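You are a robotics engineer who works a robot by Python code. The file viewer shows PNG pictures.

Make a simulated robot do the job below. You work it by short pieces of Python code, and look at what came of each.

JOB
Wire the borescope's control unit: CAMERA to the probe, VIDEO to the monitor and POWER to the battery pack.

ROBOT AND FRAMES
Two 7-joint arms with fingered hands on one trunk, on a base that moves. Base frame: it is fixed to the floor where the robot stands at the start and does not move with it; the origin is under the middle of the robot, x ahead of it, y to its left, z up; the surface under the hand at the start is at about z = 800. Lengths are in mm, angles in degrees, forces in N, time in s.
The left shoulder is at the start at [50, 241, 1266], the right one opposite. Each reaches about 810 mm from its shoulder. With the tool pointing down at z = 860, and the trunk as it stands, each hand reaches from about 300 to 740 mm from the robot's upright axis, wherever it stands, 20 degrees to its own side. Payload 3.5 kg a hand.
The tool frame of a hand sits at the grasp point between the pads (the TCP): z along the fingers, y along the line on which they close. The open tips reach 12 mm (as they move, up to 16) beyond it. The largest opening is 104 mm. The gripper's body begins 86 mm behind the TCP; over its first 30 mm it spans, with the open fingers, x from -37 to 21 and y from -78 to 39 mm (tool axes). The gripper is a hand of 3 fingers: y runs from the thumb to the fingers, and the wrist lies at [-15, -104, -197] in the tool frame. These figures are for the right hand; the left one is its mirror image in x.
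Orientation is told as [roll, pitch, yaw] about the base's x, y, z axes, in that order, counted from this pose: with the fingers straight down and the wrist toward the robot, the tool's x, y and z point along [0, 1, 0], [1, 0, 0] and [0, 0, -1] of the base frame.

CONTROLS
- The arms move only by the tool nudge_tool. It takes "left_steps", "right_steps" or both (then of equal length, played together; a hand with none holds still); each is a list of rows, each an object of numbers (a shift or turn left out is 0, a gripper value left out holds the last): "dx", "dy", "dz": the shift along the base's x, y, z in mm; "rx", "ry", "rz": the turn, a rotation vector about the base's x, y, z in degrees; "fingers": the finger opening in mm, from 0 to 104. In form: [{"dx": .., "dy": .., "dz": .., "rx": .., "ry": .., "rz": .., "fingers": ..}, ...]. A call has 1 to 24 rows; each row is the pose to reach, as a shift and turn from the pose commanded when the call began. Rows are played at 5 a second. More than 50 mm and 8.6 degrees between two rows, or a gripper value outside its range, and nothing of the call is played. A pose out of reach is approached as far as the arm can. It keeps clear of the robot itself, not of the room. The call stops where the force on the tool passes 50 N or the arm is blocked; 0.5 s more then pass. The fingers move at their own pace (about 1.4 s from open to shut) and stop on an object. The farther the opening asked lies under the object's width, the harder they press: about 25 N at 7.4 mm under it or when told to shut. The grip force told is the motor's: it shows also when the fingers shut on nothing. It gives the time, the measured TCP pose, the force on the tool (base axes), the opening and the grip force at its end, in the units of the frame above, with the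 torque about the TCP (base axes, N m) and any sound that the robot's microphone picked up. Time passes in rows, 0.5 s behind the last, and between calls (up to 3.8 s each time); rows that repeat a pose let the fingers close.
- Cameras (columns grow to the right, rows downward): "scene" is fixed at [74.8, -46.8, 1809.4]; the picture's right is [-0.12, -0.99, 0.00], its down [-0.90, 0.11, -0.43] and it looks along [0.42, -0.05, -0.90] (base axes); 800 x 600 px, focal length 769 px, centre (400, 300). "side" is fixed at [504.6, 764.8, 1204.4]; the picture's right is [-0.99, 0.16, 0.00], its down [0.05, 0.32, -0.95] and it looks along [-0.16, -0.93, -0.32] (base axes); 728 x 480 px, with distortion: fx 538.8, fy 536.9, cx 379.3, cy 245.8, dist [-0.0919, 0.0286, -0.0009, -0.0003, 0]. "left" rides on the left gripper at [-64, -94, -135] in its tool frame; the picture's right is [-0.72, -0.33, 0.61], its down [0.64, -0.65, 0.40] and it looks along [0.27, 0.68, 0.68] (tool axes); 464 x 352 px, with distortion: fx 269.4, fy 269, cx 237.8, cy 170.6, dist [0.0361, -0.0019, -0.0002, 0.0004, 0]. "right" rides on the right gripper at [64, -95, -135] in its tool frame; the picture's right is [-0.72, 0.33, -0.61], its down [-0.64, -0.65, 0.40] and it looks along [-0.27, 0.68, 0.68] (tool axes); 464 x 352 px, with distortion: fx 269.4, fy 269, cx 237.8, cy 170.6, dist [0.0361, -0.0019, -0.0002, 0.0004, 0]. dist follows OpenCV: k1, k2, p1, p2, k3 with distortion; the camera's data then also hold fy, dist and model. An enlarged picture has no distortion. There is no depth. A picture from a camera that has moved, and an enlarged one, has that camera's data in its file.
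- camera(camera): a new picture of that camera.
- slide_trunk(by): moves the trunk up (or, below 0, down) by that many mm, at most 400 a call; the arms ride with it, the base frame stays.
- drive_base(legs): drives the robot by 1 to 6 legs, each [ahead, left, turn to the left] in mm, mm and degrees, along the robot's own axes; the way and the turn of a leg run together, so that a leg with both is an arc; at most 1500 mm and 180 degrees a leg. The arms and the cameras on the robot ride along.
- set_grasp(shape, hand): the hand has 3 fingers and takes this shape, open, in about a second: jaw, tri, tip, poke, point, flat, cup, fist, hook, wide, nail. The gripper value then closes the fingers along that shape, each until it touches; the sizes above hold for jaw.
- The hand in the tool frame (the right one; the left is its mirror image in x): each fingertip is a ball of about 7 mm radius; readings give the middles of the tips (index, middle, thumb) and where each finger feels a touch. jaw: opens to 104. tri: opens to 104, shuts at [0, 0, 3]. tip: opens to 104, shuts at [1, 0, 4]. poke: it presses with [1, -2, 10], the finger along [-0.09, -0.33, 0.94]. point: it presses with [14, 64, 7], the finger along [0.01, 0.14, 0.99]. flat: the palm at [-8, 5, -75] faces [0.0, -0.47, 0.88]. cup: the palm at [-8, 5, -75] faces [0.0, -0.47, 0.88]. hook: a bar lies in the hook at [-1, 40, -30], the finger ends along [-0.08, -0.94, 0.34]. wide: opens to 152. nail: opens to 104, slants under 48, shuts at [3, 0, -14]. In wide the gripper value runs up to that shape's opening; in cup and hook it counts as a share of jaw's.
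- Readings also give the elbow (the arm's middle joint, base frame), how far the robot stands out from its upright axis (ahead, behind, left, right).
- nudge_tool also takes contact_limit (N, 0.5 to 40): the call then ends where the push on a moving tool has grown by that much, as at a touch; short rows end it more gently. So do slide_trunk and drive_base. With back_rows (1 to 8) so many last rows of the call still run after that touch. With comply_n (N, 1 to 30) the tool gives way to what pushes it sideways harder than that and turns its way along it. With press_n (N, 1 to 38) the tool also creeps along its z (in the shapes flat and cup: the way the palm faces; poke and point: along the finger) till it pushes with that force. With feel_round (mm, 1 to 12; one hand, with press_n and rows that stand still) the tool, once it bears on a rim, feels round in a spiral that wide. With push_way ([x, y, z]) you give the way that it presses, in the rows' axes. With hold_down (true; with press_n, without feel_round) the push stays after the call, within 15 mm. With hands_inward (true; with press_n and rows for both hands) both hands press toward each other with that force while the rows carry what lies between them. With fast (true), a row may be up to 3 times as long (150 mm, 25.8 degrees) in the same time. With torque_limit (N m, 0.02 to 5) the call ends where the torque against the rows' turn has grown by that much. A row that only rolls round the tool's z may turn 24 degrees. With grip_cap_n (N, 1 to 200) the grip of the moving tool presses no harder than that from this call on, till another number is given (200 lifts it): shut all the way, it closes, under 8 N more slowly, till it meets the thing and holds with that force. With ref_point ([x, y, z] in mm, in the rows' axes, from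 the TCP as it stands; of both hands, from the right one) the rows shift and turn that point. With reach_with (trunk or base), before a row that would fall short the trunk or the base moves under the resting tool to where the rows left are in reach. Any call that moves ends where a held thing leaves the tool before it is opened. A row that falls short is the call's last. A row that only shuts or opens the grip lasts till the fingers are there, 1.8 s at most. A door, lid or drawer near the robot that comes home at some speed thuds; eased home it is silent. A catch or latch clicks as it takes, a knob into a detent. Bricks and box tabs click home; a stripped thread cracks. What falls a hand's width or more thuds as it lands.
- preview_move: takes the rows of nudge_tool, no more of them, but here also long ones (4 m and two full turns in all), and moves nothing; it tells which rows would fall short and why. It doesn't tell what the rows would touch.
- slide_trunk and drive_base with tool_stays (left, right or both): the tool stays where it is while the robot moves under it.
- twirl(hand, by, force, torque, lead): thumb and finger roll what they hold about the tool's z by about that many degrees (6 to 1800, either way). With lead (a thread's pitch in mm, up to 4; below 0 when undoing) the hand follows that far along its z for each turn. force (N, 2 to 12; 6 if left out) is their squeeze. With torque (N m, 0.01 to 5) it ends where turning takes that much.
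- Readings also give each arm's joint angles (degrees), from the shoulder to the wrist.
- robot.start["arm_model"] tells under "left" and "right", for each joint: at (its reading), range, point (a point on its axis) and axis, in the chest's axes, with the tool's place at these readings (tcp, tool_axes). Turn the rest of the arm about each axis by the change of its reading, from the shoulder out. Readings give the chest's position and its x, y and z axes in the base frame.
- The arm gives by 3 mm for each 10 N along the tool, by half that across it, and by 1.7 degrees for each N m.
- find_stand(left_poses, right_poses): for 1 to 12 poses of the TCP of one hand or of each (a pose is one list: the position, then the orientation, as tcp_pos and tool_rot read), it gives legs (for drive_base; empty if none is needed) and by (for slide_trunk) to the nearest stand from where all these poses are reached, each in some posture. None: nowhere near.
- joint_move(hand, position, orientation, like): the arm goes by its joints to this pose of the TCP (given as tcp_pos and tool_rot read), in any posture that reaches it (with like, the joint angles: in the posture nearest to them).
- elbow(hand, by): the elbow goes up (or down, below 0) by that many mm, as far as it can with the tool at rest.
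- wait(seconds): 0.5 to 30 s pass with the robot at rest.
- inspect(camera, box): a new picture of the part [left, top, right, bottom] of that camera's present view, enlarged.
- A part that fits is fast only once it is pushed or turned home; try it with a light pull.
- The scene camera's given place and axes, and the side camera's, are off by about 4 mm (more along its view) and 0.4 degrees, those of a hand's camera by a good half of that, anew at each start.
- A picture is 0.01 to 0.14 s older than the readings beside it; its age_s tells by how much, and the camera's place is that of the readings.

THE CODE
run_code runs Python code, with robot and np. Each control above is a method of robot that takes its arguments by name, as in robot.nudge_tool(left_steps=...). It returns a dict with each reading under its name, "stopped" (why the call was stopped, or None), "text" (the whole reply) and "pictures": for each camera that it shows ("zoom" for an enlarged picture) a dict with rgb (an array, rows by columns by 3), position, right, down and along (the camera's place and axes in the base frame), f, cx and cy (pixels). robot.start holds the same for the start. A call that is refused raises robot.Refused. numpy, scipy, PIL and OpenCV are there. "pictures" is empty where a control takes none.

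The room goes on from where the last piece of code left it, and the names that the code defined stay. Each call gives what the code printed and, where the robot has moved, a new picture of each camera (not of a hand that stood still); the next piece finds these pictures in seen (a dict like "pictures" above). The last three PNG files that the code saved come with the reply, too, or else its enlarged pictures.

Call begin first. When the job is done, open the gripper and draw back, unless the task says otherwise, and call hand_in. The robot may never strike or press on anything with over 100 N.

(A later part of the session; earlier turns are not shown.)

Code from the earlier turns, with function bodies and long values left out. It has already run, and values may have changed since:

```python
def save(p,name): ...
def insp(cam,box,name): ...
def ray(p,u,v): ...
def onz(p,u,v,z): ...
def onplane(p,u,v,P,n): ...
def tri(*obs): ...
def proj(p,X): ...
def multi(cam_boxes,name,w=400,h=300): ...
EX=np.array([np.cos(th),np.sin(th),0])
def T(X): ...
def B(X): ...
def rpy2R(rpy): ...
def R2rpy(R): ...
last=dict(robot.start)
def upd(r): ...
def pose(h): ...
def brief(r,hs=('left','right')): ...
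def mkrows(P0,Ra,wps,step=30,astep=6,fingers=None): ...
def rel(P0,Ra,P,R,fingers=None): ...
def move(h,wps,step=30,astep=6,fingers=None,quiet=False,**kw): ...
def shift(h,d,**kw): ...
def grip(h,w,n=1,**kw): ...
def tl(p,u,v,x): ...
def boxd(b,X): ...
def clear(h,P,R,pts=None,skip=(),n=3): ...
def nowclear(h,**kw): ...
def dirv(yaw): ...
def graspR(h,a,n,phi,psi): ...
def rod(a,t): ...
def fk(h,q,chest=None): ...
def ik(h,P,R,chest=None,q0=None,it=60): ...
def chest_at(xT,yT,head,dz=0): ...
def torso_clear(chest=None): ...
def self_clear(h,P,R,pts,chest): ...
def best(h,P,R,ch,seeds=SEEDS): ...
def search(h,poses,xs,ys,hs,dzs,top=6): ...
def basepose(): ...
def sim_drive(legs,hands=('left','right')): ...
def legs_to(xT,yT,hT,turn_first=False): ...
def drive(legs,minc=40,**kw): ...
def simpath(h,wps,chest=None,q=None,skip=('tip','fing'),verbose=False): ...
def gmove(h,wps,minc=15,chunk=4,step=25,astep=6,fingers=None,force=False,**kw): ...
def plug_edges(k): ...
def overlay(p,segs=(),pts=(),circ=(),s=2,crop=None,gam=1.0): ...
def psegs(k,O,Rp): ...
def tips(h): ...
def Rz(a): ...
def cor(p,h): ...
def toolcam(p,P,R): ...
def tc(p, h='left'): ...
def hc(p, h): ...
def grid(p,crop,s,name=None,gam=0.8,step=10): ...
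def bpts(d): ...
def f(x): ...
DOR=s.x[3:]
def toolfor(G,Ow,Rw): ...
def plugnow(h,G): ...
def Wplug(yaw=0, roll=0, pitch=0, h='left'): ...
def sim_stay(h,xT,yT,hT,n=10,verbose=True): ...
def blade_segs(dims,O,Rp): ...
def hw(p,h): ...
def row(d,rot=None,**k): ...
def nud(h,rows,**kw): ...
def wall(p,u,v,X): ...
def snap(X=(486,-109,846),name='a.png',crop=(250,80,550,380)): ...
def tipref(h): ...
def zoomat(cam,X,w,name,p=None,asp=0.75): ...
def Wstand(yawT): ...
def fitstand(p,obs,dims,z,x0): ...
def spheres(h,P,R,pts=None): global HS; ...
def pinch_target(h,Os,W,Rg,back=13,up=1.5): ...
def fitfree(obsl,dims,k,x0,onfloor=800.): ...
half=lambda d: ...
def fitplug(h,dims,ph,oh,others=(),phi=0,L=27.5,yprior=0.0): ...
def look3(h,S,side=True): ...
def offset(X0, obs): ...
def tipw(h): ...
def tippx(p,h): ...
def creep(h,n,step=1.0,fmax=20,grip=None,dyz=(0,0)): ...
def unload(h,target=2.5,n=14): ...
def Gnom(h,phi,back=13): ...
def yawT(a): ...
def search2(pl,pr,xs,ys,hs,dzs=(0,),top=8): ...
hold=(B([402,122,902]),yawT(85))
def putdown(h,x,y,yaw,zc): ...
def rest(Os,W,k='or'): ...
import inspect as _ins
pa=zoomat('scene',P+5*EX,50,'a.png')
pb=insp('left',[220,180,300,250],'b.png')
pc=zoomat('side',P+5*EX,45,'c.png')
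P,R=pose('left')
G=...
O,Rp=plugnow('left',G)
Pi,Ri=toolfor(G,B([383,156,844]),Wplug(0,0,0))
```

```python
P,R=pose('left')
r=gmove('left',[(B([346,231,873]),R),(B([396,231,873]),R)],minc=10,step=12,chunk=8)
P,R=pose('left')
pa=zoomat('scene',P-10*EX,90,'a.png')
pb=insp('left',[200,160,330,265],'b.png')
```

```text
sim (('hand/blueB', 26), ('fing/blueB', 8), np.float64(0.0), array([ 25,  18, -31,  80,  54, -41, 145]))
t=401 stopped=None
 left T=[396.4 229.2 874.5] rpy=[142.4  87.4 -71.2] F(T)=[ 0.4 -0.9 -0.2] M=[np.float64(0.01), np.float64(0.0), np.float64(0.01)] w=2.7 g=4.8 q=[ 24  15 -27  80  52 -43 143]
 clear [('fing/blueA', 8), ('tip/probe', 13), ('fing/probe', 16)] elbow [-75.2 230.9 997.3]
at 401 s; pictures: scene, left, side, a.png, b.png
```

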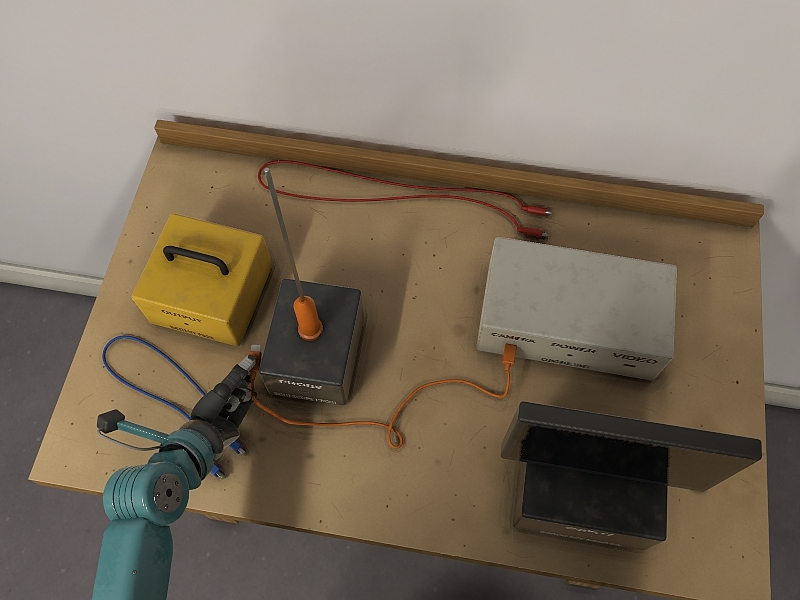

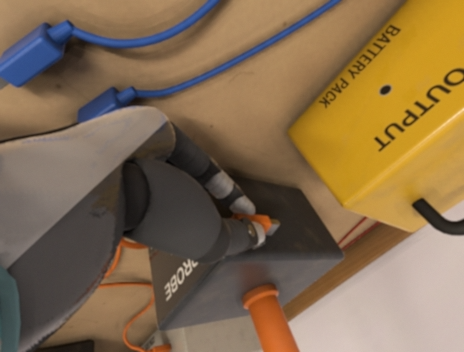

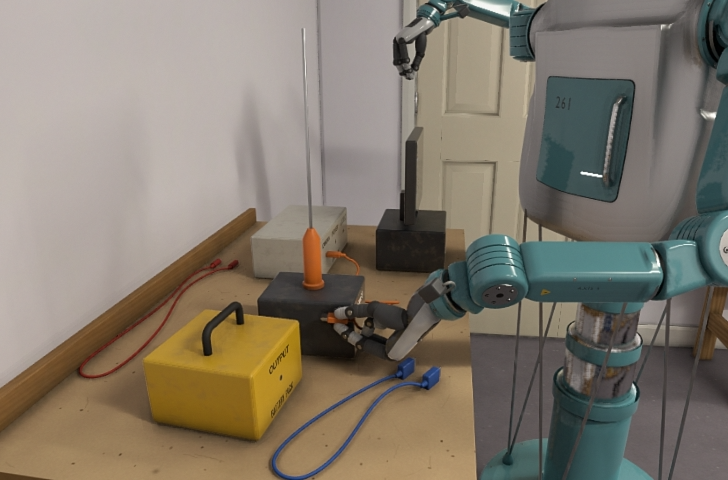

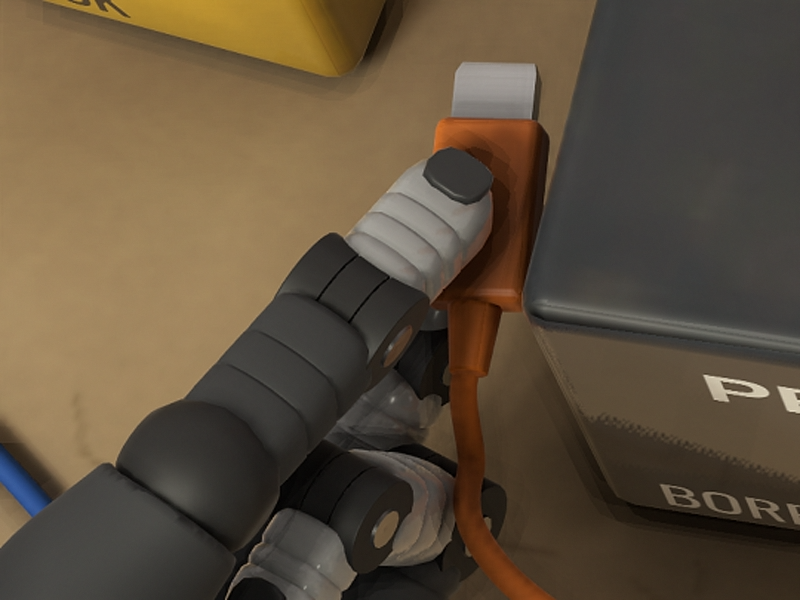

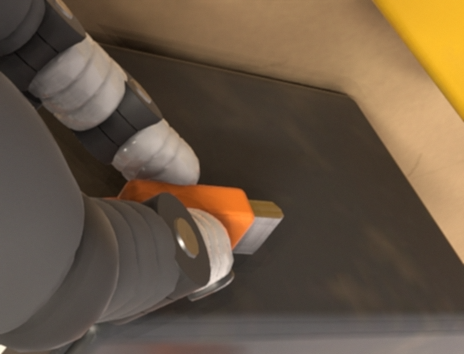

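```python
for i in range(8):
    r=upd(robot.nudge_tool(left_steps=[row([0,-1.5,0])]*3)); F=T(r['left_mean force'])
    print(T(r['left_tcp_pos']),F,r['left_width'],r['left_fingertips'][0],r['left_fingertips'][2])
    if F[1]>1.5: break
P,R=pose('left'); O,Rp=plugnow('left',G)
pa=zoomat('scene',P+5*EX,60,'a.png')
pb=insp('left',[220,180,300,250],'b.png'); overlay(hc(pb,'left'),psegs('or',*G),gam=0.7).save('b.png')
```

```text
[396.  230.6 873.1] [ 0.1 -0.1  0. ] 2.7 [-2.0, 10.8, 4.0] [1.1, -7.6, 3.6]
[397.2 228.  872.8] [0.2 0.7 0.1] 2.7 [-2.0, 10.8, 4.0] [1.1, -7.6, 3.6]
[395.4 227.3 873.3] [1.1 2.4 0.4] 2.7 [-2.0, 10.8, 4.0] [1.1, -7.6, 3.6]
at 403 s; pictures: scene, side, a.png, b.png
```

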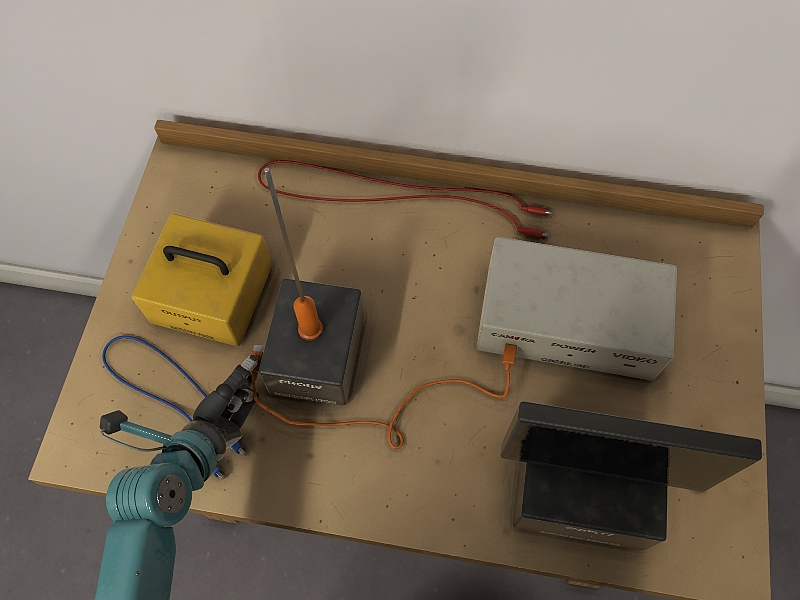

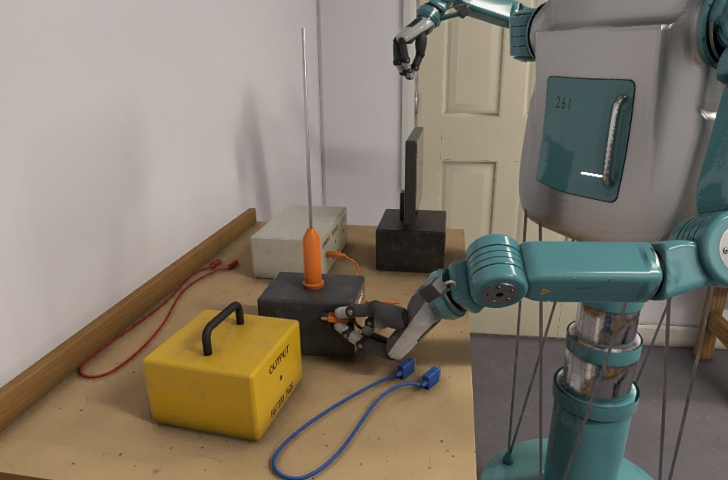

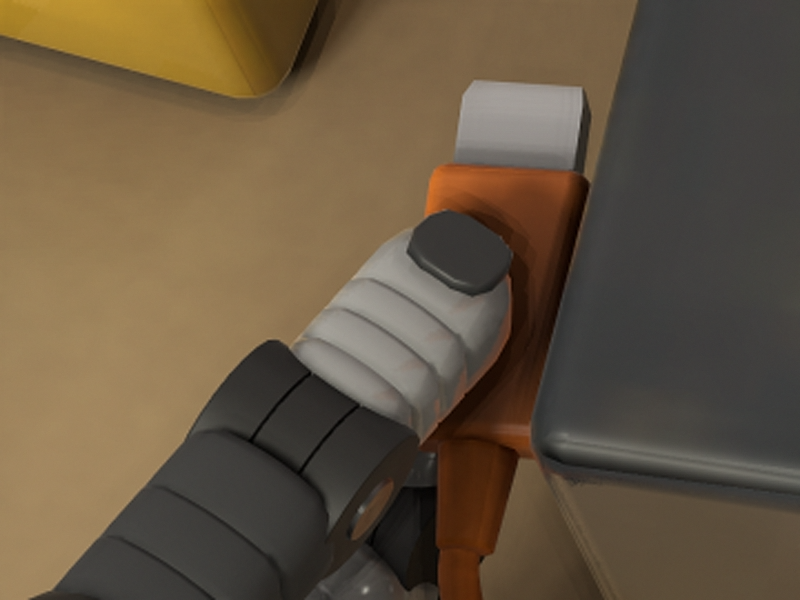

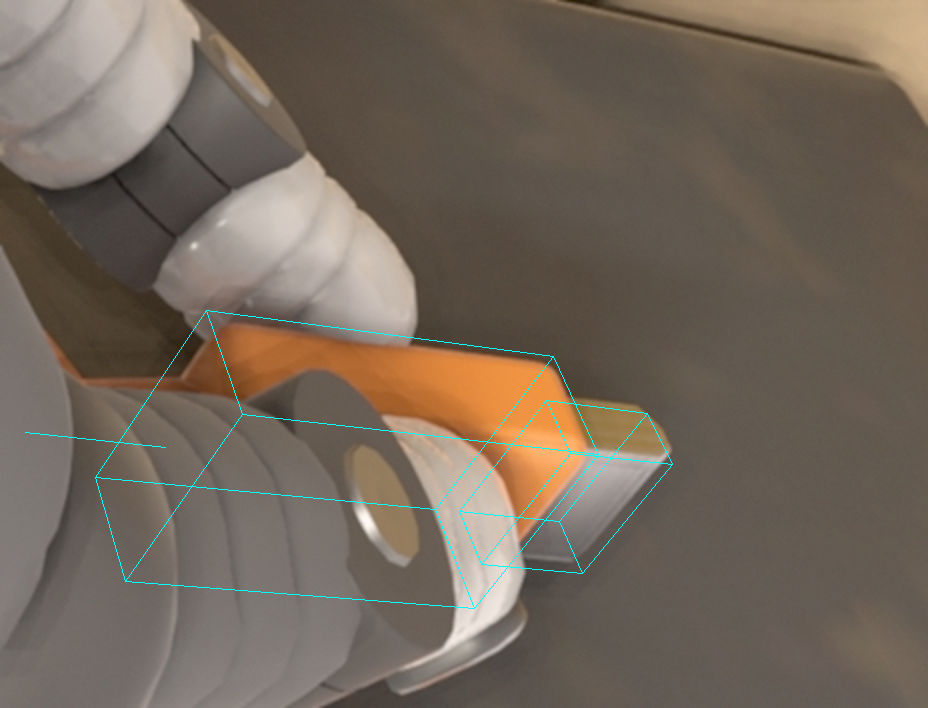

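```python
for i in range(5):
    r=upd(robot.nudge_tool(left_steps=[row([0,-1.0,0])]*3)); F=T(r['left_mean force'])
    print(T(r['left_tcp_pos']),F,r['left_width'],r['left_fingertips'][0],r['left_fingertips'][2])
    if F[1]>6: break
P,R=pose('left'); O,Rp=plugnow('left',G)
pa=zoomat('scene',P+5*EX,60,'a.png')
pb=insp('left',[220,180,300,250],'b.png'); overlay(hc(pb,'left'),psegs('or',*G),gam=0.7).save('b.png')
```

```text
[395.4 227.3 873.3] [ 1.   3.  -0.2] 2.7 [-2.0, 10.8, 4.0] [1.1, -7.6, 3.6]
[396.9 226.2 873.7] [ 1.2  3.5 -0.3] 2.6 [-2.0, 10.8, 4.0] [-0.4, -7.9, 3.1]
[396.1 225.7 874.1] [ 1.4  4.7 -0.6] 2.6 [-2.0, 10.8, 4.0] [-0.4, -7.9, 3.1]
[397.1 224.6 874.7] [ 1.1  4.8 -0.8] 2.6 [-2.0, 10.8, 4.0] [-0.4, -7.9, 3.1]
[399.  224.7 874.2] [-0.4  6.1 -0.3] 2.6 [-2.0, 10.8, 4.0] [-0.4, -7.9, 3.1]
at 406 s; pictures: scene, left, side, a.png, b.png
```

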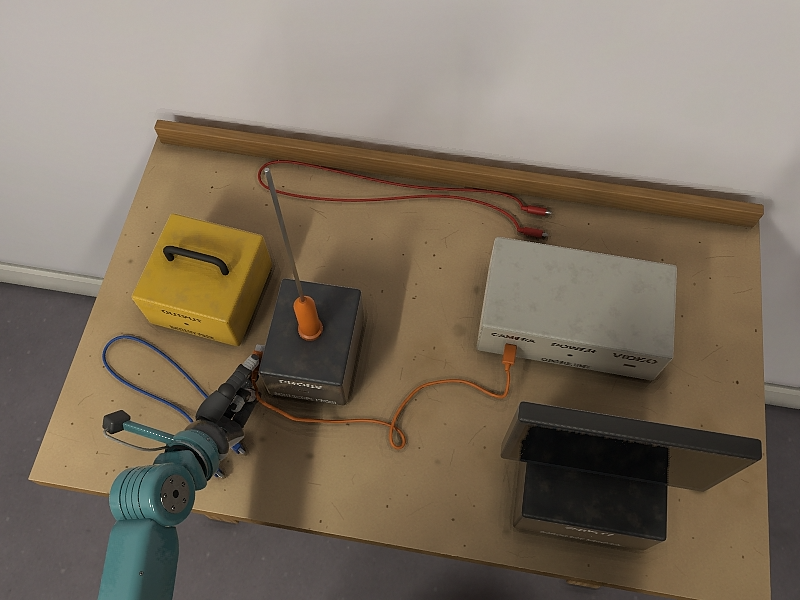

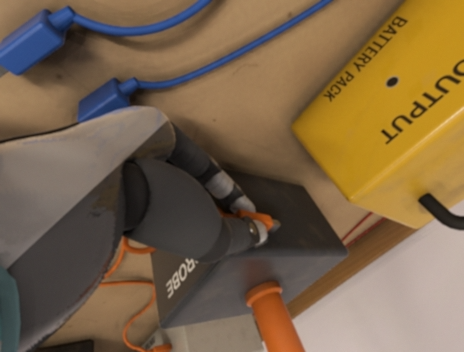

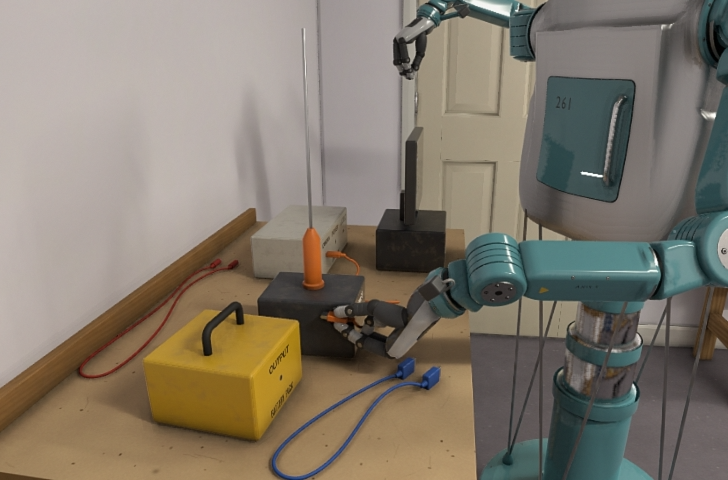

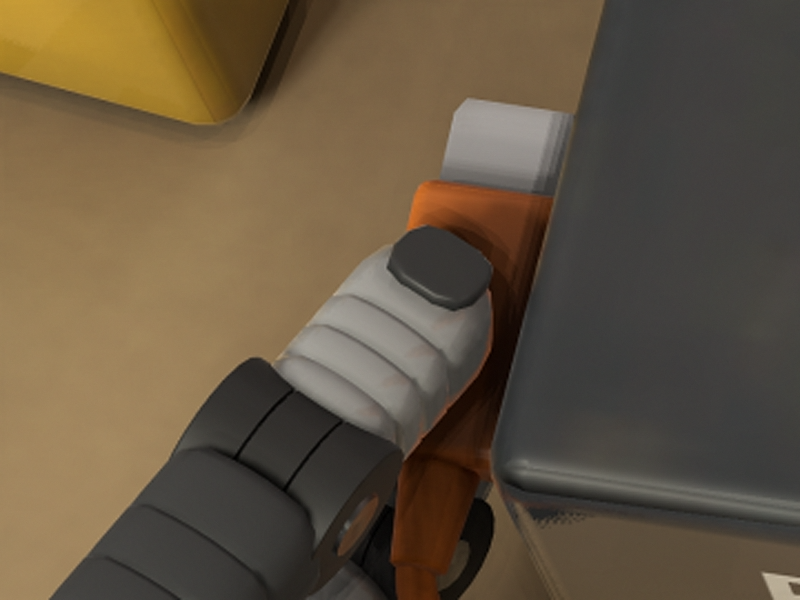

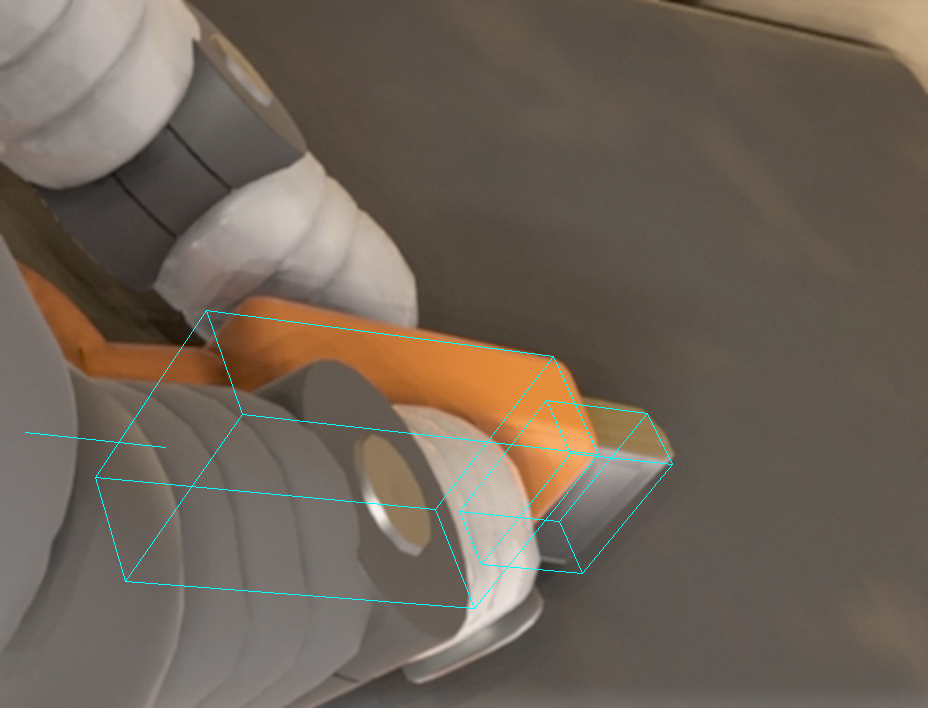

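```python
for i,d in enumerate((0,-1,-1,-0.7)):
    r=upd(robot.nudge_tool(left_steps=[row([0,d,0],fingers=0)]*3,grip_cap_n=2.5)); F=T(r['left_mean force'])
    print(T(r['left_tcp_pos']),F,r['left_width'],r['left_gripper_force'],r['left_fingertips'][0],r['left_fingertips'][2])
    if F[1]>6: break
P,R=pose('left'); O,Rp=plugnow('left',G)
pa=zoomat('scene',P+5*EX,60,'a.png')
pb=insp('left',[220,180,300,250],'b.png'); overlay(hc(pb,'left'),psegs('or',*G),gam=0.7).save('b.png')
```

```text
[398.4 223.4 873.9] [-0.2  5.2 -0.4] 1.9 2.2 [0.3, 11.6, 4.5] [-1.4, -8.0, 3.1]
[398.3 222.9 873.8] [-0.4  4.8 -0.6] 1.6 2.2 [0.3, 11.6, 4.5] [-1.4, -8.0, 3.1]
[396.9 222.6 873.3] [0.9 4.3 0.3] 1.7 2.2 [-0.8, 11.3, 5.6] [-1.1, -8.6, 3.0]
[396.8 222.4 873.3] [0.7 4.4 0.9] 1.7 2.5 [-0.8, 11.3, 5.6] [-1.1, -8.6, 3.0]
at 409 s; pictures: scene, side, a.png, b.png
```

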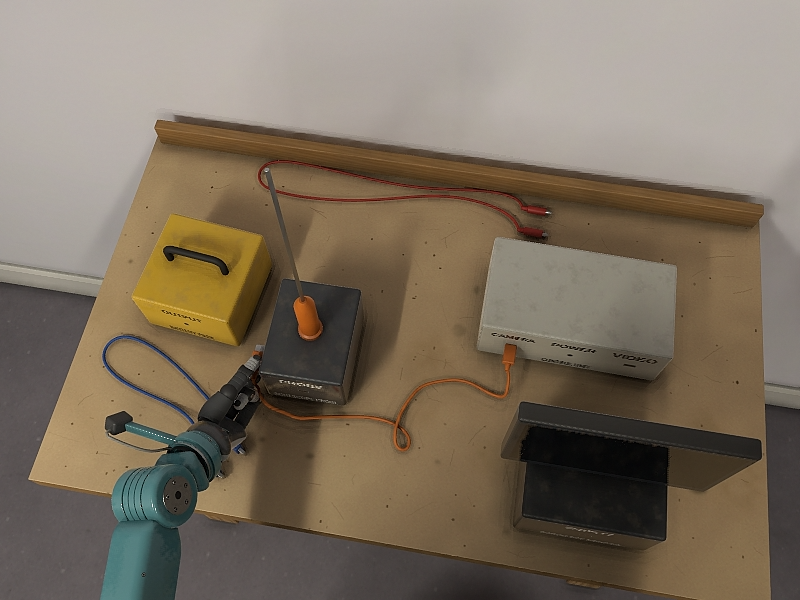

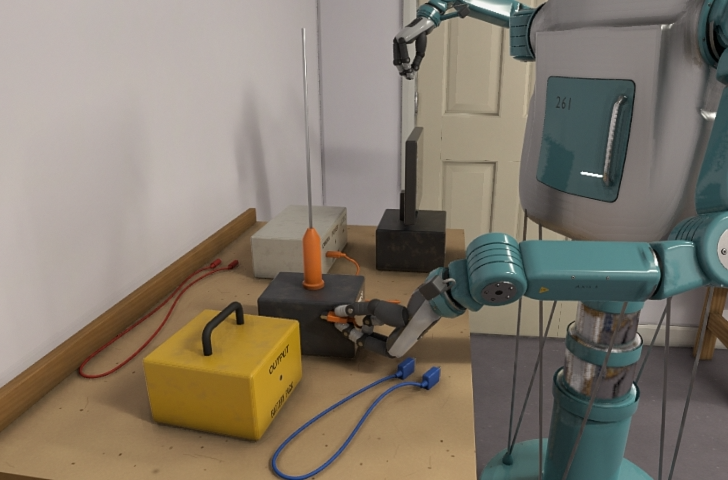

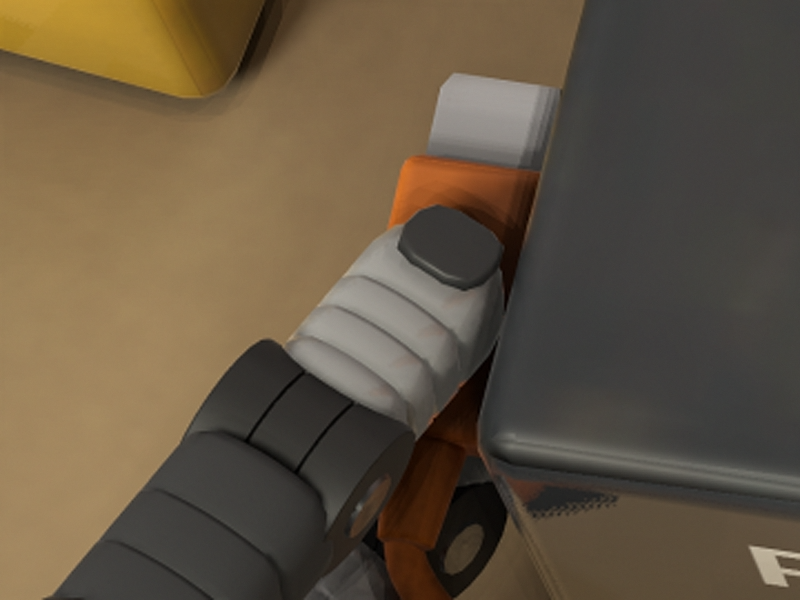

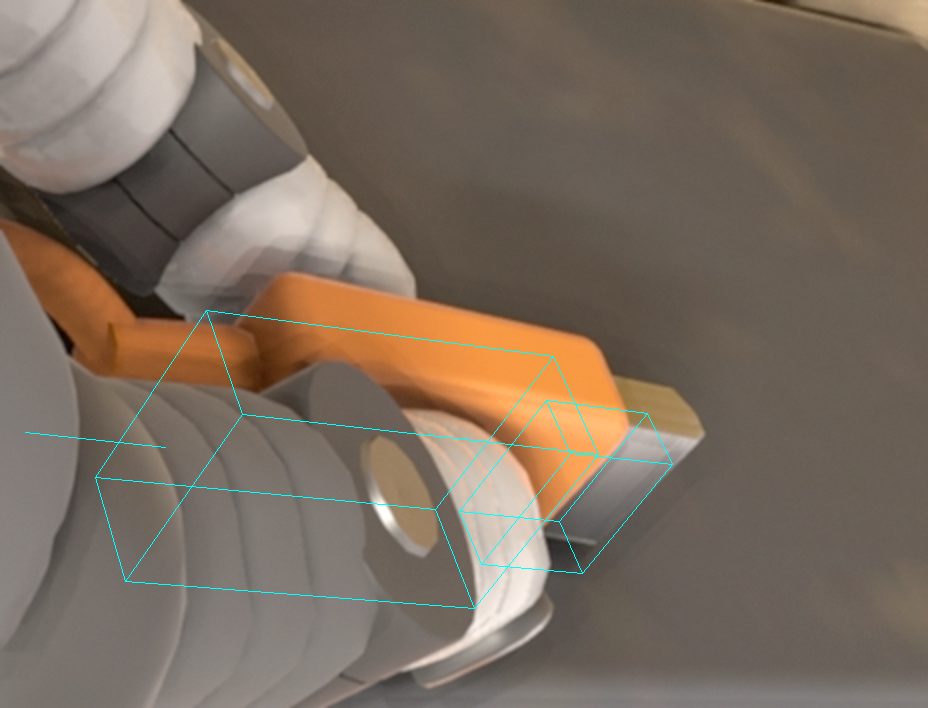

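```python
r=nud('left',[row([0,1.5,0],fingers=0)]*3,grip_cap_n=7)
r=nud('left',[row([0,d,0],fingers=0) for d in (2,4,6,8,8,8)],grip_cap_n=14)
P,R=pose('left')
r=gmove('left',[(B([346,231,874]),R),(B([346,160,872]),R)],minc=10,step=12,chunk=8)
P,R=pose('left'); print(last['left_fingertips'])
pa=zoomat('scene',P+5*EX,50,'a.png'); grid(pa,[0,0,800,600],1,'a.png',0.7)
pb=insp('left',[220,180,300,250],'b.png'); grid(pb,[0,0,464,352],2,'b.png',0.7)
pc=zoomat('side',P+5*EX,50,'c.png'); grid(pc,[0,0,728,480],1,'c.png',0.6)
```

```text
t=410 stopped=None
 left T=[396.6 221.2 873.6] rpy=[144.9  87.5 -68.7] F(T)=[ 0.6  3.8 -0.3] M=[np.float64(0.03), np.float64(-0.01), np.float64(0.02)] w=3.3 g=6.8 q=[ 23  14 -27  81  50 -43 144]
   left_mean force [ 0.8  3.4 -0.1]
   left_touch [[-1.5, 6.5, 3.8], None, [-0.9, -3.5, 4.1]]
t=411 stopped=None
 left T=[397.7 226.4 872.6] rpy=[142.9  87.5 -70.6] F(T)=[ 0.5  0.3 -0.9] M=[np.float64(0.01), np.float64(-0.01), np.float64(-0.01)] w=2.9 g=13.9 q=[ 24  14 -27  80  52 -43 143]
   left_mean force [-0.1  0.4 -0.3]
   left_touch [[-1.3, 5.1, 4.0], None, [-0.7, -2.9, 3.6]]
sim (('hand/blueA', 26), ('fing/blueB', 8), np.float64(0.0), array([ 10,  14, -27,  97,  38, -44, 153]))
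t=414 stopped=None
 left T=[344.9 162.5 873.8] rpy=[143.4  87.4 -70. ] F(T)=[ 0.2 -0.   0.3] M=[np.float64(-0.02), np.float64(0.0), np.float64(-0.02)] w=2.9 g=14.6 q=[ 10  14 -27  98  38 -45 153]
 clear [('fing/blueA', 27), ('tip/probe', 27), ('fing/table', 30)] elbow [-125.4  191.8  974.2]
[[-0.2, 10.2, 4.5], [7.4, -1.8, -58.7], [0.5, -8.4, 2.9]]
at 416 s; pictures: scene, left, side, a.png, b.png, c.png
```

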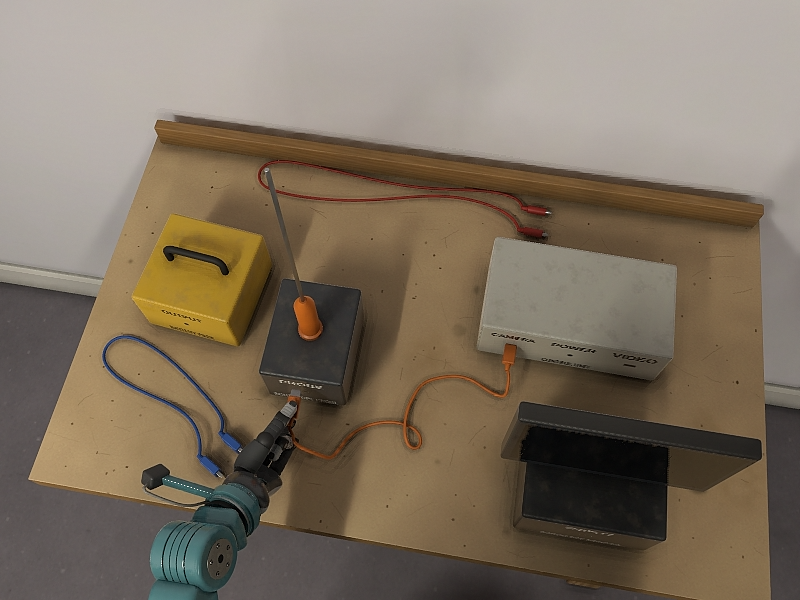

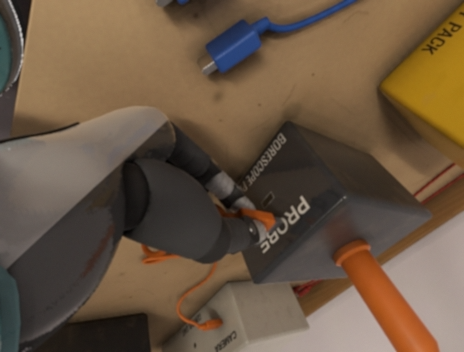

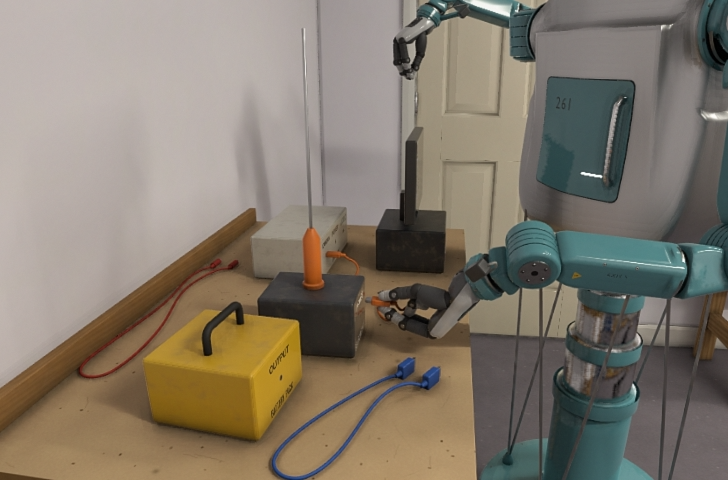

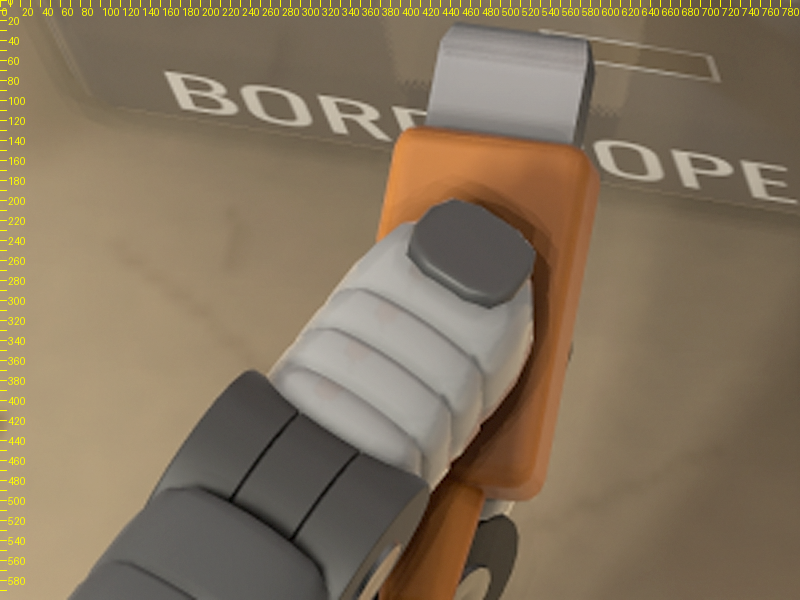

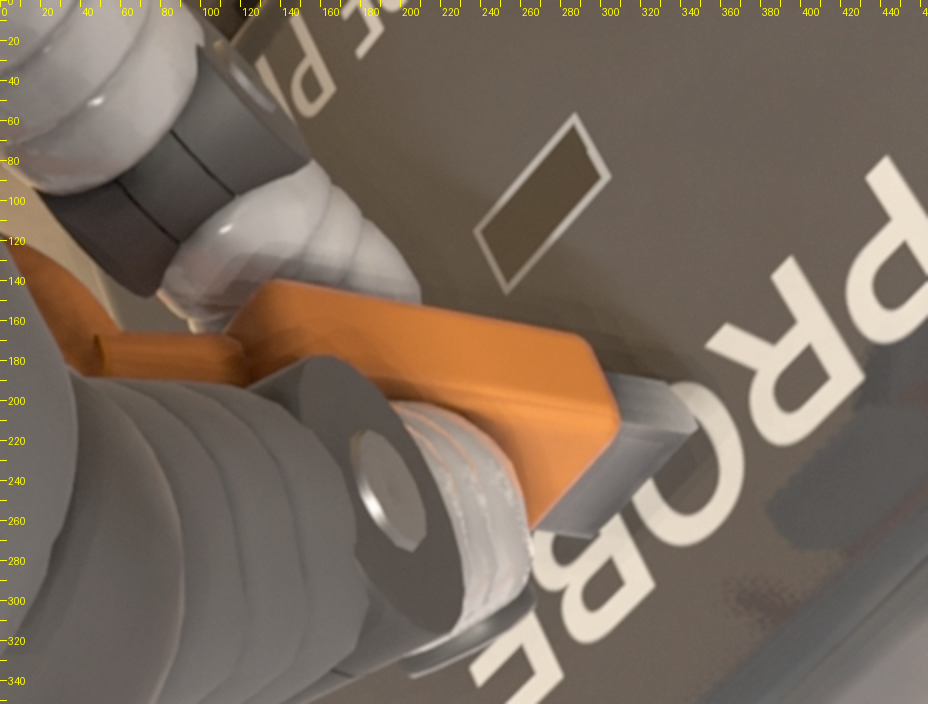

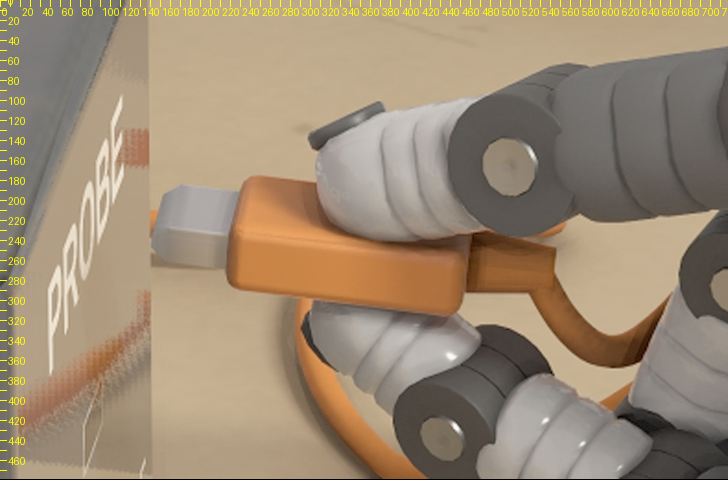

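```python
P,R=pose('left')
G=fitplug('left',DOR,hc(pb,'left'),{'c+':(333.5,190.5),'t+':(345,202.5),'t-':(348.5,212),'c-':(343,216.5),'C-':(296,268.5)},
  [(toolcam(pa,P,R),{'t-':(453,24),'T-':(586,37),'c-':(441,42),'C-':(586,58)}),
   (toolcam(pc,P,R),{'c-':(168,225),'c+':(168,262),'t+':(152,247),'t-':(153,233),'C-':(178,185),'T-':(164,194),'rel':(550,269)})],phi=74,yprior=1.0)
O,Rp=plugnow('left',G); print(T(O),T(Rp[:,0])*100,T(Rp[:,1])*100)
for t in last['left_fingertips']: print(G[1].T@(np.array(t)-G[0]))
overlay(hc(pb,'left'),psegs('or',*G),gam=0.7).save('b.png')
Pi,Ri=toolfor(G,B([383,156,844]),Wplug(0,0,0)); print(clear('left',Pi,Ri,None,skip=('tip',),n=4))
pz=insp('scene',[240,270,400,420],'a.png'); grid(pz,[0,0,np.shape(pz['rgb'])[1],np.shape(pz['rgb'])[0]],1,'a.png',0.6)
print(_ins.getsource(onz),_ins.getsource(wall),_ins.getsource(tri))
```

```text
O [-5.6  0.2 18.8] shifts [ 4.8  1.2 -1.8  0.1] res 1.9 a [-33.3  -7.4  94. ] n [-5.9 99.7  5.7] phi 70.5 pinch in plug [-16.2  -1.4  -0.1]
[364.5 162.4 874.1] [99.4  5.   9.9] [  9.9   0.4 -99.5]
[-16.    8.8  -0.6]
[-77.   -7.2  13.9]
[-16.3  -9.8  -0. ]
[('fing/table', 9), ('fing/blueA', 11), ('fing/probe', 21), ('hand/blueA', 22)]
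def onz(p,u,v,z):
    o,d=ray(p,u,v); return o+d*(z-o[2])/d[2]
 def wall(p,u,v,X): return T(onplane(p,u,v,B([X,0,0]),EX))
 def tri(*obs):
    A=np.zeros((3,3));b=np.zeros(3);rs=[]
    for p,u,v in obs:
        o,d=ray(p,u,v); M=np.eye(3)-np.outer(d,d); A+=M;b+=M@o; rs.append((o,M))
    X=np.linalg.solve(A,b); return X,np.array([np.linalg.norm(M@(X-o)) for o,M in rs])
at 420 s; pictures: b.png, a.png
```

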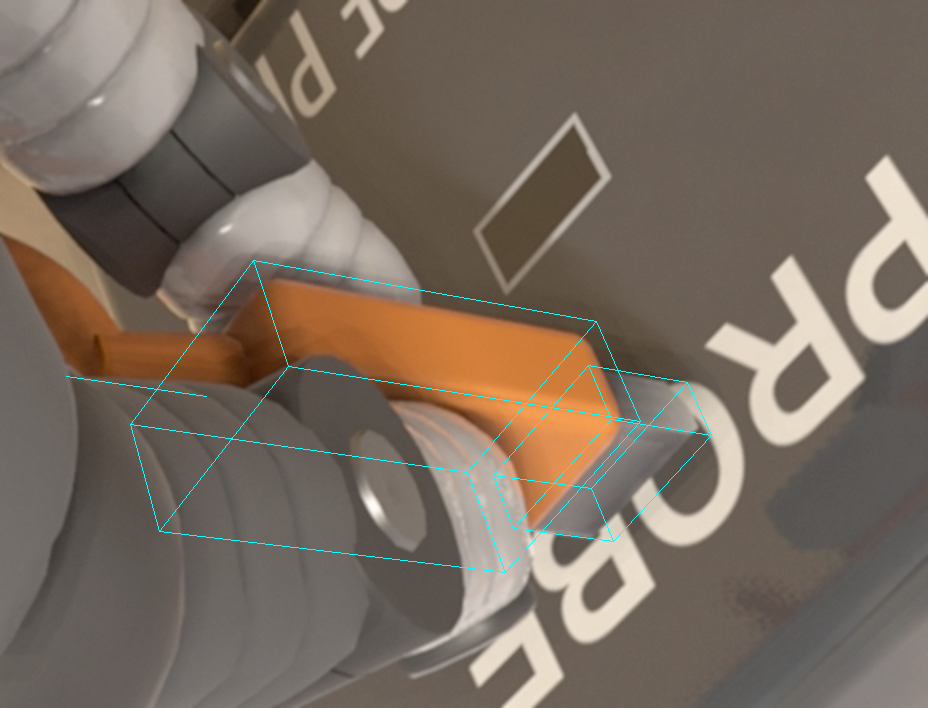

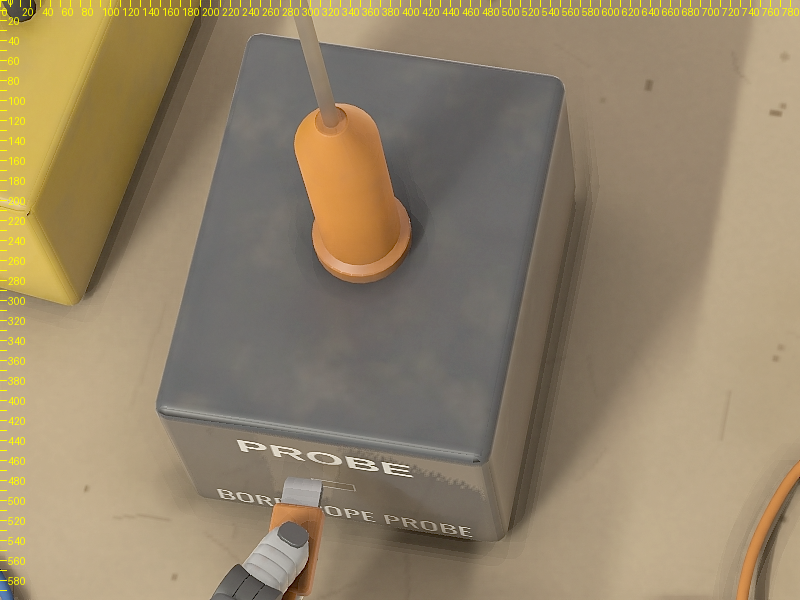

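```python
def edge(p,a,b,z):
    A=T(onz(p,*a,z));Bq=T(onz(p,*b,z)); d=Bq-A; print(A,Bq,'dir %.1f'%np.degrees(np.arctan2(d[1],d[0])))
edge(pz,(158,403),(248,40),888); edge(pz,(475,457),(168,409),889); edge(pz,(552,75),(260,34),889)
print('slot from hand cam', wall(hw(pb,'left'),271.5,101.5,383))
print(hold[0],T(hold[0]),R2rpy(hold[1]))
print(simpath('right',[(B([380,-300,1180]),yawT(60)),(B([330,0,1150]),yawT(85)),(B([398,118,960]),hold[1]),hold],verbose=True))
```

```text
[385.8 207.4 888. ] [516.2 208.7 888. ] dir 0.6
[384.4 104.5 889. ] [384.1 203.5 889. ] dir 90.2
[519.7 105.7 889. ] [518.6 205.  889. ] dir 90.6
slot from hand cam [383.  158.3 845.7]
[420.1   2.1 902. ] [402. 122. 902.] [ 0.   0.  68.4]
[ 362.7 -470.9 1179.2] [ 89 139 -66 123 118 -70 -22] 0 ('hand/screen', 210) ('tip/screen', 144) [  25.1 -596.7 1297.5]
[ 365.2 -446.5 1179.3] [ 89 137 -65 125 118 -69 -20] 0 ('hand/screen', 199) ('tip/screen', 128) [  36.8 -599.1 1299.3]
[ 367.6 -422.1 1179.4] [ 88 134 -63 127 118 -69 -18] 0 ('hand/screen', 191) ('tip/screen', 115) [  50.9 -601.3 1301.4]
[ 370.1 -397.7 1179.5] [ 87 131 -62 129 118 -68 -16] 0 ('hand/screen', 185) ('tip/screen', 106) [  67.4 -603.  1303.5]
[ 372.6 -373.2 1179.7] [ 86 127 -60 131 118 -67 -14] 0 ('hand/screen', 181) ('tip/screen', 102) [  86.4 -604.  1305.4]
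[ 375.1 -348.8 1179.8] [ 84 123 -59 132 117 -66 -12] 0 ('hand/screen', 181) ('tip/screen', 102) [ 108.  -603.7 1306.7]
[ 377.5 -324.4 1179.9] [ 83 119 -56 133 116 -66 -10] 0 ('hand/screen', 181) ('tip/screen', 103) [ 132.  -601.7 1306.8]
[ 380. -300. 1180.] [ 81 114 -54 133 115 -66  -7] 0 ('hand/screen', 182) ('tip/screen', 104) [ 158.3 -597.5 1305.2]
[ 376.2 -276.9 1177.7] [ 80 110 -52 135 112 -66  -3] 0 ('hand/screen', 179) ('tip/screen', 100) [ 178.4 -592.8 1303.1]
[ 372.3 -253.8 1175.4] [ 79 105 -50 136 110 -66   1] 0 ('hand/screen', 176) ('tip/screen', 97) [ 201.1 -585.9 1299. ]
[ 368.5 -230.8 1173.1] [ 78 100 -49 137 107 -67   5] 0 ('hand/screen', 173) ('tip/screen', 93) [ 226.  -576.  1292.6]
[ 364.6 -207.7 1170.8] [ 77  94 -47 138 104 -69   9] 0 ('hand/screen', 170) ('tip/screen', 90) [ 252.2 -562.5 1284. ]
[ 360.8 -184.6 1168.5] [ 77  88 -47 138 101 -71  13] 0 ('hand/screen', 168) ('tip/screen', 87) [ 278.4 -545.3 1274. ]
[ 356.9 -161.5 1166.2] [ 77  81 -47 138  97 -74  16] 0 ('hand/screen', 165) ('tip/screen', 84) [ 303.1 -524.7 1264.1]
[ 353.1 -138.5 1163.8] [ 78  75 -48 137  94 -76  19] 0 ('upper/screen', 158) ('tip/screen', 81) [ 324.9 -501.6 1255.2]
[ 349.2 -115.4 1161.5] [ 79  69 -49 136  92 -77  21] 0 ('upper/screen', 142) ('tip/screen', 78) [ 343.5 -477.2 1247.9]
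[ 345.4  -92.3 1159.2] [ 79  64 -51 134  89 -79  22] 0 ('elbow/screen', 129) ('tip/screen', 77) [ 358.9 -452.  1242.1]
[ 341.5  -69.2 1156.9] [ 80  58 -52 132  87 -80  23] 0 ('elbow/screen', 115) ('tip/screen', 78) [ 371.2 -426.7 1237.5]
[ 337.7  -46.2 1154.6] [ 81  53 -54 130  85 -80  23] 0 ('elbow/screen', 105) ('tip/screen', 84) [ 380.7 -401.7 1234. ]
[ 333.8  -23.1 1152.3] [ 82  48 -56 127  83 -80  23] 0 ('elbow/screen', 99) ('tip/screen', 96) [ 387.7 -377.  1231.3]
[ 330.    0. 1150.] [ 82  44 -58 124  81 -80  22] 0 ('elbow/screen', 97) ('tip/screen', 111) [ 392.5 -352.8 1229.3]
[ 336.8   11.8 1131. ] [ 80  43 -60 122  78 -78  21] 0 ('elbow/screen', 87) ('tip/screen', 110) [ 392.  -346.5 1219.1]
[ 343.6   23.6 1112. ] [ 78  41 -61 120  75 -76  20] 0 ('elbow/screen', 78) ('fing/screen', 112) [ 391.2 -339.8 1209.2]
[ 350.4   35.4 1093. ] [ 77  40 -63 117  73 -74  18] 0 ('elbow/screen', 68) ('fing/rod', 104) [ 390.  -332.6 1199.6]
[ 357.2   47.2 1074. ] [ 75  38 -65 114  70 -72  16] 0 ('elbow/screen', 59) ('fing/rod', 91) [ 388.5 -324.9 1190.4]
[ 364.   59. 1055.] [ 73  36 -66 111  68 -70  15] 0 ('elbow/screen', 50) ('fing/rod', 78) [ 386.5 -316.6 1181.5]
[ 370.8   70.8 1036. ] [ 72  34 -67 107  66 -68  13] 0 ('elbow/screen', 41) ('fing/rod', 65) [ 384.2 -307.8 1173. ]
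[ 377.6   82.6 1017. ] [ 71  32 -68 103  65 -66  11] 0 ('elbow/screen', 33) ('fing/rod', 53) [ 381.4 -298.2 1164.8]
[384.4  94.4 998. ] [ 69  30 -69  99  64 -63   9] 0 ('elbow/screen', 24) ('fing/rod', 41) [ 378.2 -288.  1157.1]
[391.2 106.2 979. ] [ 68  28 -70  94  63 -61   7] 0 ('elbow/screen', 16) ('fing/rod', 30) [ 374.4 -276.8 1149.8]
[398. 118. 960.] [ 67  25 -71  89  63 -58   4] 0 ('elbow/screen', 8) ('fing/phandle', 18) [ 370.1 -264.8 1143. ]
[399.3 119.3 940.7] [ 66  25 -72  87  62 -56   3] 0 ('elbow/screen', -1) ('fing/phandle', 13) [ 366.1 -263.1 1135. ]
[400.7 120.7 921.3] [ 64  24 -73  84  61 -54   1] 0 ('elbow/screen', -10) ('fing/phandle', 11) [ 361.8 -260.8 1127.2]
[402. 122. 902.] [ 63  23 -73  81  61 -52   0] 0 ('elbow/screen', -18) ('tip/probe', 3) [ 357.3 -257.8 1119.7]
(('elbow/screen', -18), ('tip/probe', 3), np.float64(0.0), array([ 63,  23, -73,  81,  61, -52,   0]))
at 420 s; pictures: none, as the robot has not moved
```

```python
ch=(np.array(last['chest position']),np.array(last['chest axes']).T)
for y in (60,70,85,100):
    print(y,best('right',hold[0],yawT(y),ch),clear('right',hold[0],yawT(y),None,skip=('tip',),n=3))
Pi,Ri=toolfor(G,B([383,156,844]),Wplug(0,0,0))
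res=search2([(Pi,Ri)],[hold],[-70,-30],[-120,-60,0,60],[15,30,45],(0,60))
```

```text
60 (18, array([ 77,  23, -97,  89,  44, -50,  54]), ('fore/screen', 18), 159) [('fing/phandle', -3), ('fing/rod', 8), ('fing/probe', 11)]
70 (22, array([ 77,  24, -96,  87,  52, -44,  37]), ('fore/screen', 22), 162) [('fing/phandle', 1), ('fing/rod', 10), ('fing/probe', 11)]
85 (32, array([ 76,  24, -94,  81,  70, -40,   7]), ('fore/screen', 32), 162) [('fing/phandle', 9), ('fing/probe', 11), ('fing/rod', 15)]
100 (26, array([ 73,  22, -88,  74,  87, -44, -25]), ('elbow/screen', 26), 155) [('fing/probe', 11), ('fing/phandle', 17), ('fing/rod', 24)]
61 (-30, -120, 45, 60) (125, 'screen') [(array([ 39,  12, -76,  62,  73, -21, 147]), ('fore/blueB', 116), 61), (array([ 66,  41, -97,  95,  46, -34,  33]), ('fore/screen', 61), 154)]
49 (-70, -120, 45, 60) (164, 'screen') [(array([ 41,   2, -72,  47,  84, -23, 131]), ('fore/blueB', 116), 29), (array([ 67,  42, -96,  87,  58, -31,  20]), ('fore/screen', 52), 188)]
49 (-30, 0, 30, 60) (139, 'screen') [(array([  27,   18,  -75,   83,    8,  -27, -148]), ('fore/blueB', 116), 46), (array([ 66,  42, -99,  99,  55, -32,  15]), ('fore/screen', 49), 124)]
48 (-70, -120, 45, 0) (152, 'mon') [(array([ 38,   8, -60,  70,  55, -37, 155]), ('fore/blueB', 116), 48), (array([ 74,  47, -93,  99,  58, -39,  23]), ('fore/screen', 48), 181)]
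44 (-30, -60, 30, 0) (122, 'screen') [(array([  34,   30,  -73,   99,   19,  -33, -152]), ('fore/blueB', 116), 77), (array([ 75,  36, -96, 101,  58, -41,  20]), ('fore/screen', 44), 139)]
44 (-30, -60, 30, 60) (129, 'screen') [(array([  30,   25,  -74,   82,   21,  -21, -157]), ('fore/blueB', 116), 82), (array([ 68,  31, -99,  89,  58, -33,  16]), ('fore/screen', 48), 146)]
43 (-30, 0, 30, 0) (134, 'screen') [(array([  33,   24,  -77,   99,    8,  -39, -143]), ('fore/blueB', 116), 40), (array([ 73,  47, -95, 110,  56, -40,  18]), ('fore/screen', 43), 117)]
41 (-70, 0, 30, 60) (177, 'screen') [(array([  33,   13,  -77,   74,   14,  -24, -150]), ('fore/blueB', 116), 51), (array([ 67,  41, -97,  91,  69, -30,   0]), ('fore/screen', 41), 163)]
at 420 s; pictures: none, as the robot has not moved
```

```python
r=gmove('right',[(B([380,-300,1190]),yawT(60)),(B([345,20,1140]),yawT(85))],minc=30,chunk=8)
r=upd(robot.elbow(hand='right',by=110)); brief(r); print(T(r['right_elbow']))
print(simpath('right',[(B([390,112,960]),hold[1]),hold],verbose=True))
```

```text
sim (('elbow/screen', 88), ('tip/screen', 76), np.float64(0.0), array([ 81,  40, -58, 119,  79, -80,  19]))
t=430 stopped=None
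 right T=[ 343.    20.3 1139.1] rpy=[-0.1 -0.1 68.4] F(T)=[-0.4  0.3 -0.3] M=[np.float64(-0.02), np.float64(-0.01), np.float64(0.0)] w=0.0 g=24.9 q=[ 81  41 -58 120  79 -80  20]
 clear [('elbow/screen', 89), ('upper/screen', 96), ('fore/screen', 109)] elbow [ 391.4 -334.4 1217.9]
t=431 stopped=None
 left T=[344.5 162.6 874.3] rpy=[143.8  87.5 -69.7] F(T)=[-0.2 -0.3 -0.3] M=[np.float64(-0.05), np.float64(0.0), np.float64(-0.01)] w=3.0 g=13.9 q=[ 10  14 -28  97  38 -44 154]
 right T=[ 342.9   20.1 1139.4] rpy=[-0.1 -0.2 68.4] F(T)=[ 0.1 -0.4 -1.5] M=[np.float64(-0.02), np.float64(-0.01), np.float64(0.02)] w=0.0 g=25.2 q=[112  46 -96 120  90 -55  22]
[ 387.2 -361.2 1330.5]
[ 348.2   30.3 1119.5] [110  44 -97 118  87 -53  23] 0 ('hand/rod', 134) ('fing/rod', 109) [ 390.  -353.1 1322. ]
[ 353.4   40.5 1099.5] [107  43 -99 116  84 -51  23] 0 ('hand/rod', 123) ('fing/rod', 98) [ 393.2 -342.6 1313.1]
[ 358.6   50.7 1079.6] [ 105   41 -100  114   82  -49   23] 0 ('hand/rod', 112) ('fing/rod', 87) [ 395.8 -331.8 1303.7]
[ 363.9   61.  1059.7] [ 102   39 -101  111   79  -47   23] 0 ('hand/rod', 101) ('fing/rod', 77) [ 397.8 -320.7 1293.8]
[ 369.1   71.2 1039.7] [ 100   37 -102  108   78  -45   23] 0 ('hand/rod', 90) ('fing/rod', 66) [ 399.  -309.4 1283.5]
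[ 374.3   81.4 1019.8] [  98   34 -103  105   76  -43   22] 0 ('hand/rod', 79) ('fing/rod', 56) [ 399.5 -297.7 1272.9]
[379.5  91.6 999.9] [  95   32 -104  101   75  -41   21] 0 ('hand/rod', 68) ('fing/rod', 47) [ 399.2 -285.8 1261.8]
[384.8 101.8 979.9] [  93   30 -104   97   75  -39   19] 0 ('hand/rod', 58) ('fing/phandle', 37) [ 397.9 -273.6 1250.4]
[390. 112. 960.] [  91   27 -105   92   75  -37   18] 0 ('hand/rod', 47) ('fing/phandle', 27) [ 395.6 -261.1 1238.7]
[394.  115.3 940.7] [  89   26 -106   89   74  -36   16] 0 ('hand/rod', 42) ('fing/phandle', 19) [ 393.5 -255.  1227.7]
[398.  118.7 921.3] [  86   25 -106   86   74  -34   14] 0 ('hand/rod', 37) ('fing/phandle', 14) [ 390.7 -248.5 1216.5]
[402. 122. 902.] [  84   23 -107   82   75  -32   12] 0 ('hand/phandle', 26) ('tip/probe', 3) [ 387.2 -241.6 1205.1]
(('hand/phandle', 26), ('tip/probe', 3), np.float64(0.0), array([  84,   23, -107,   82,   75,  -32,   12]))
at 431 s; pictures: scene, right, side
```

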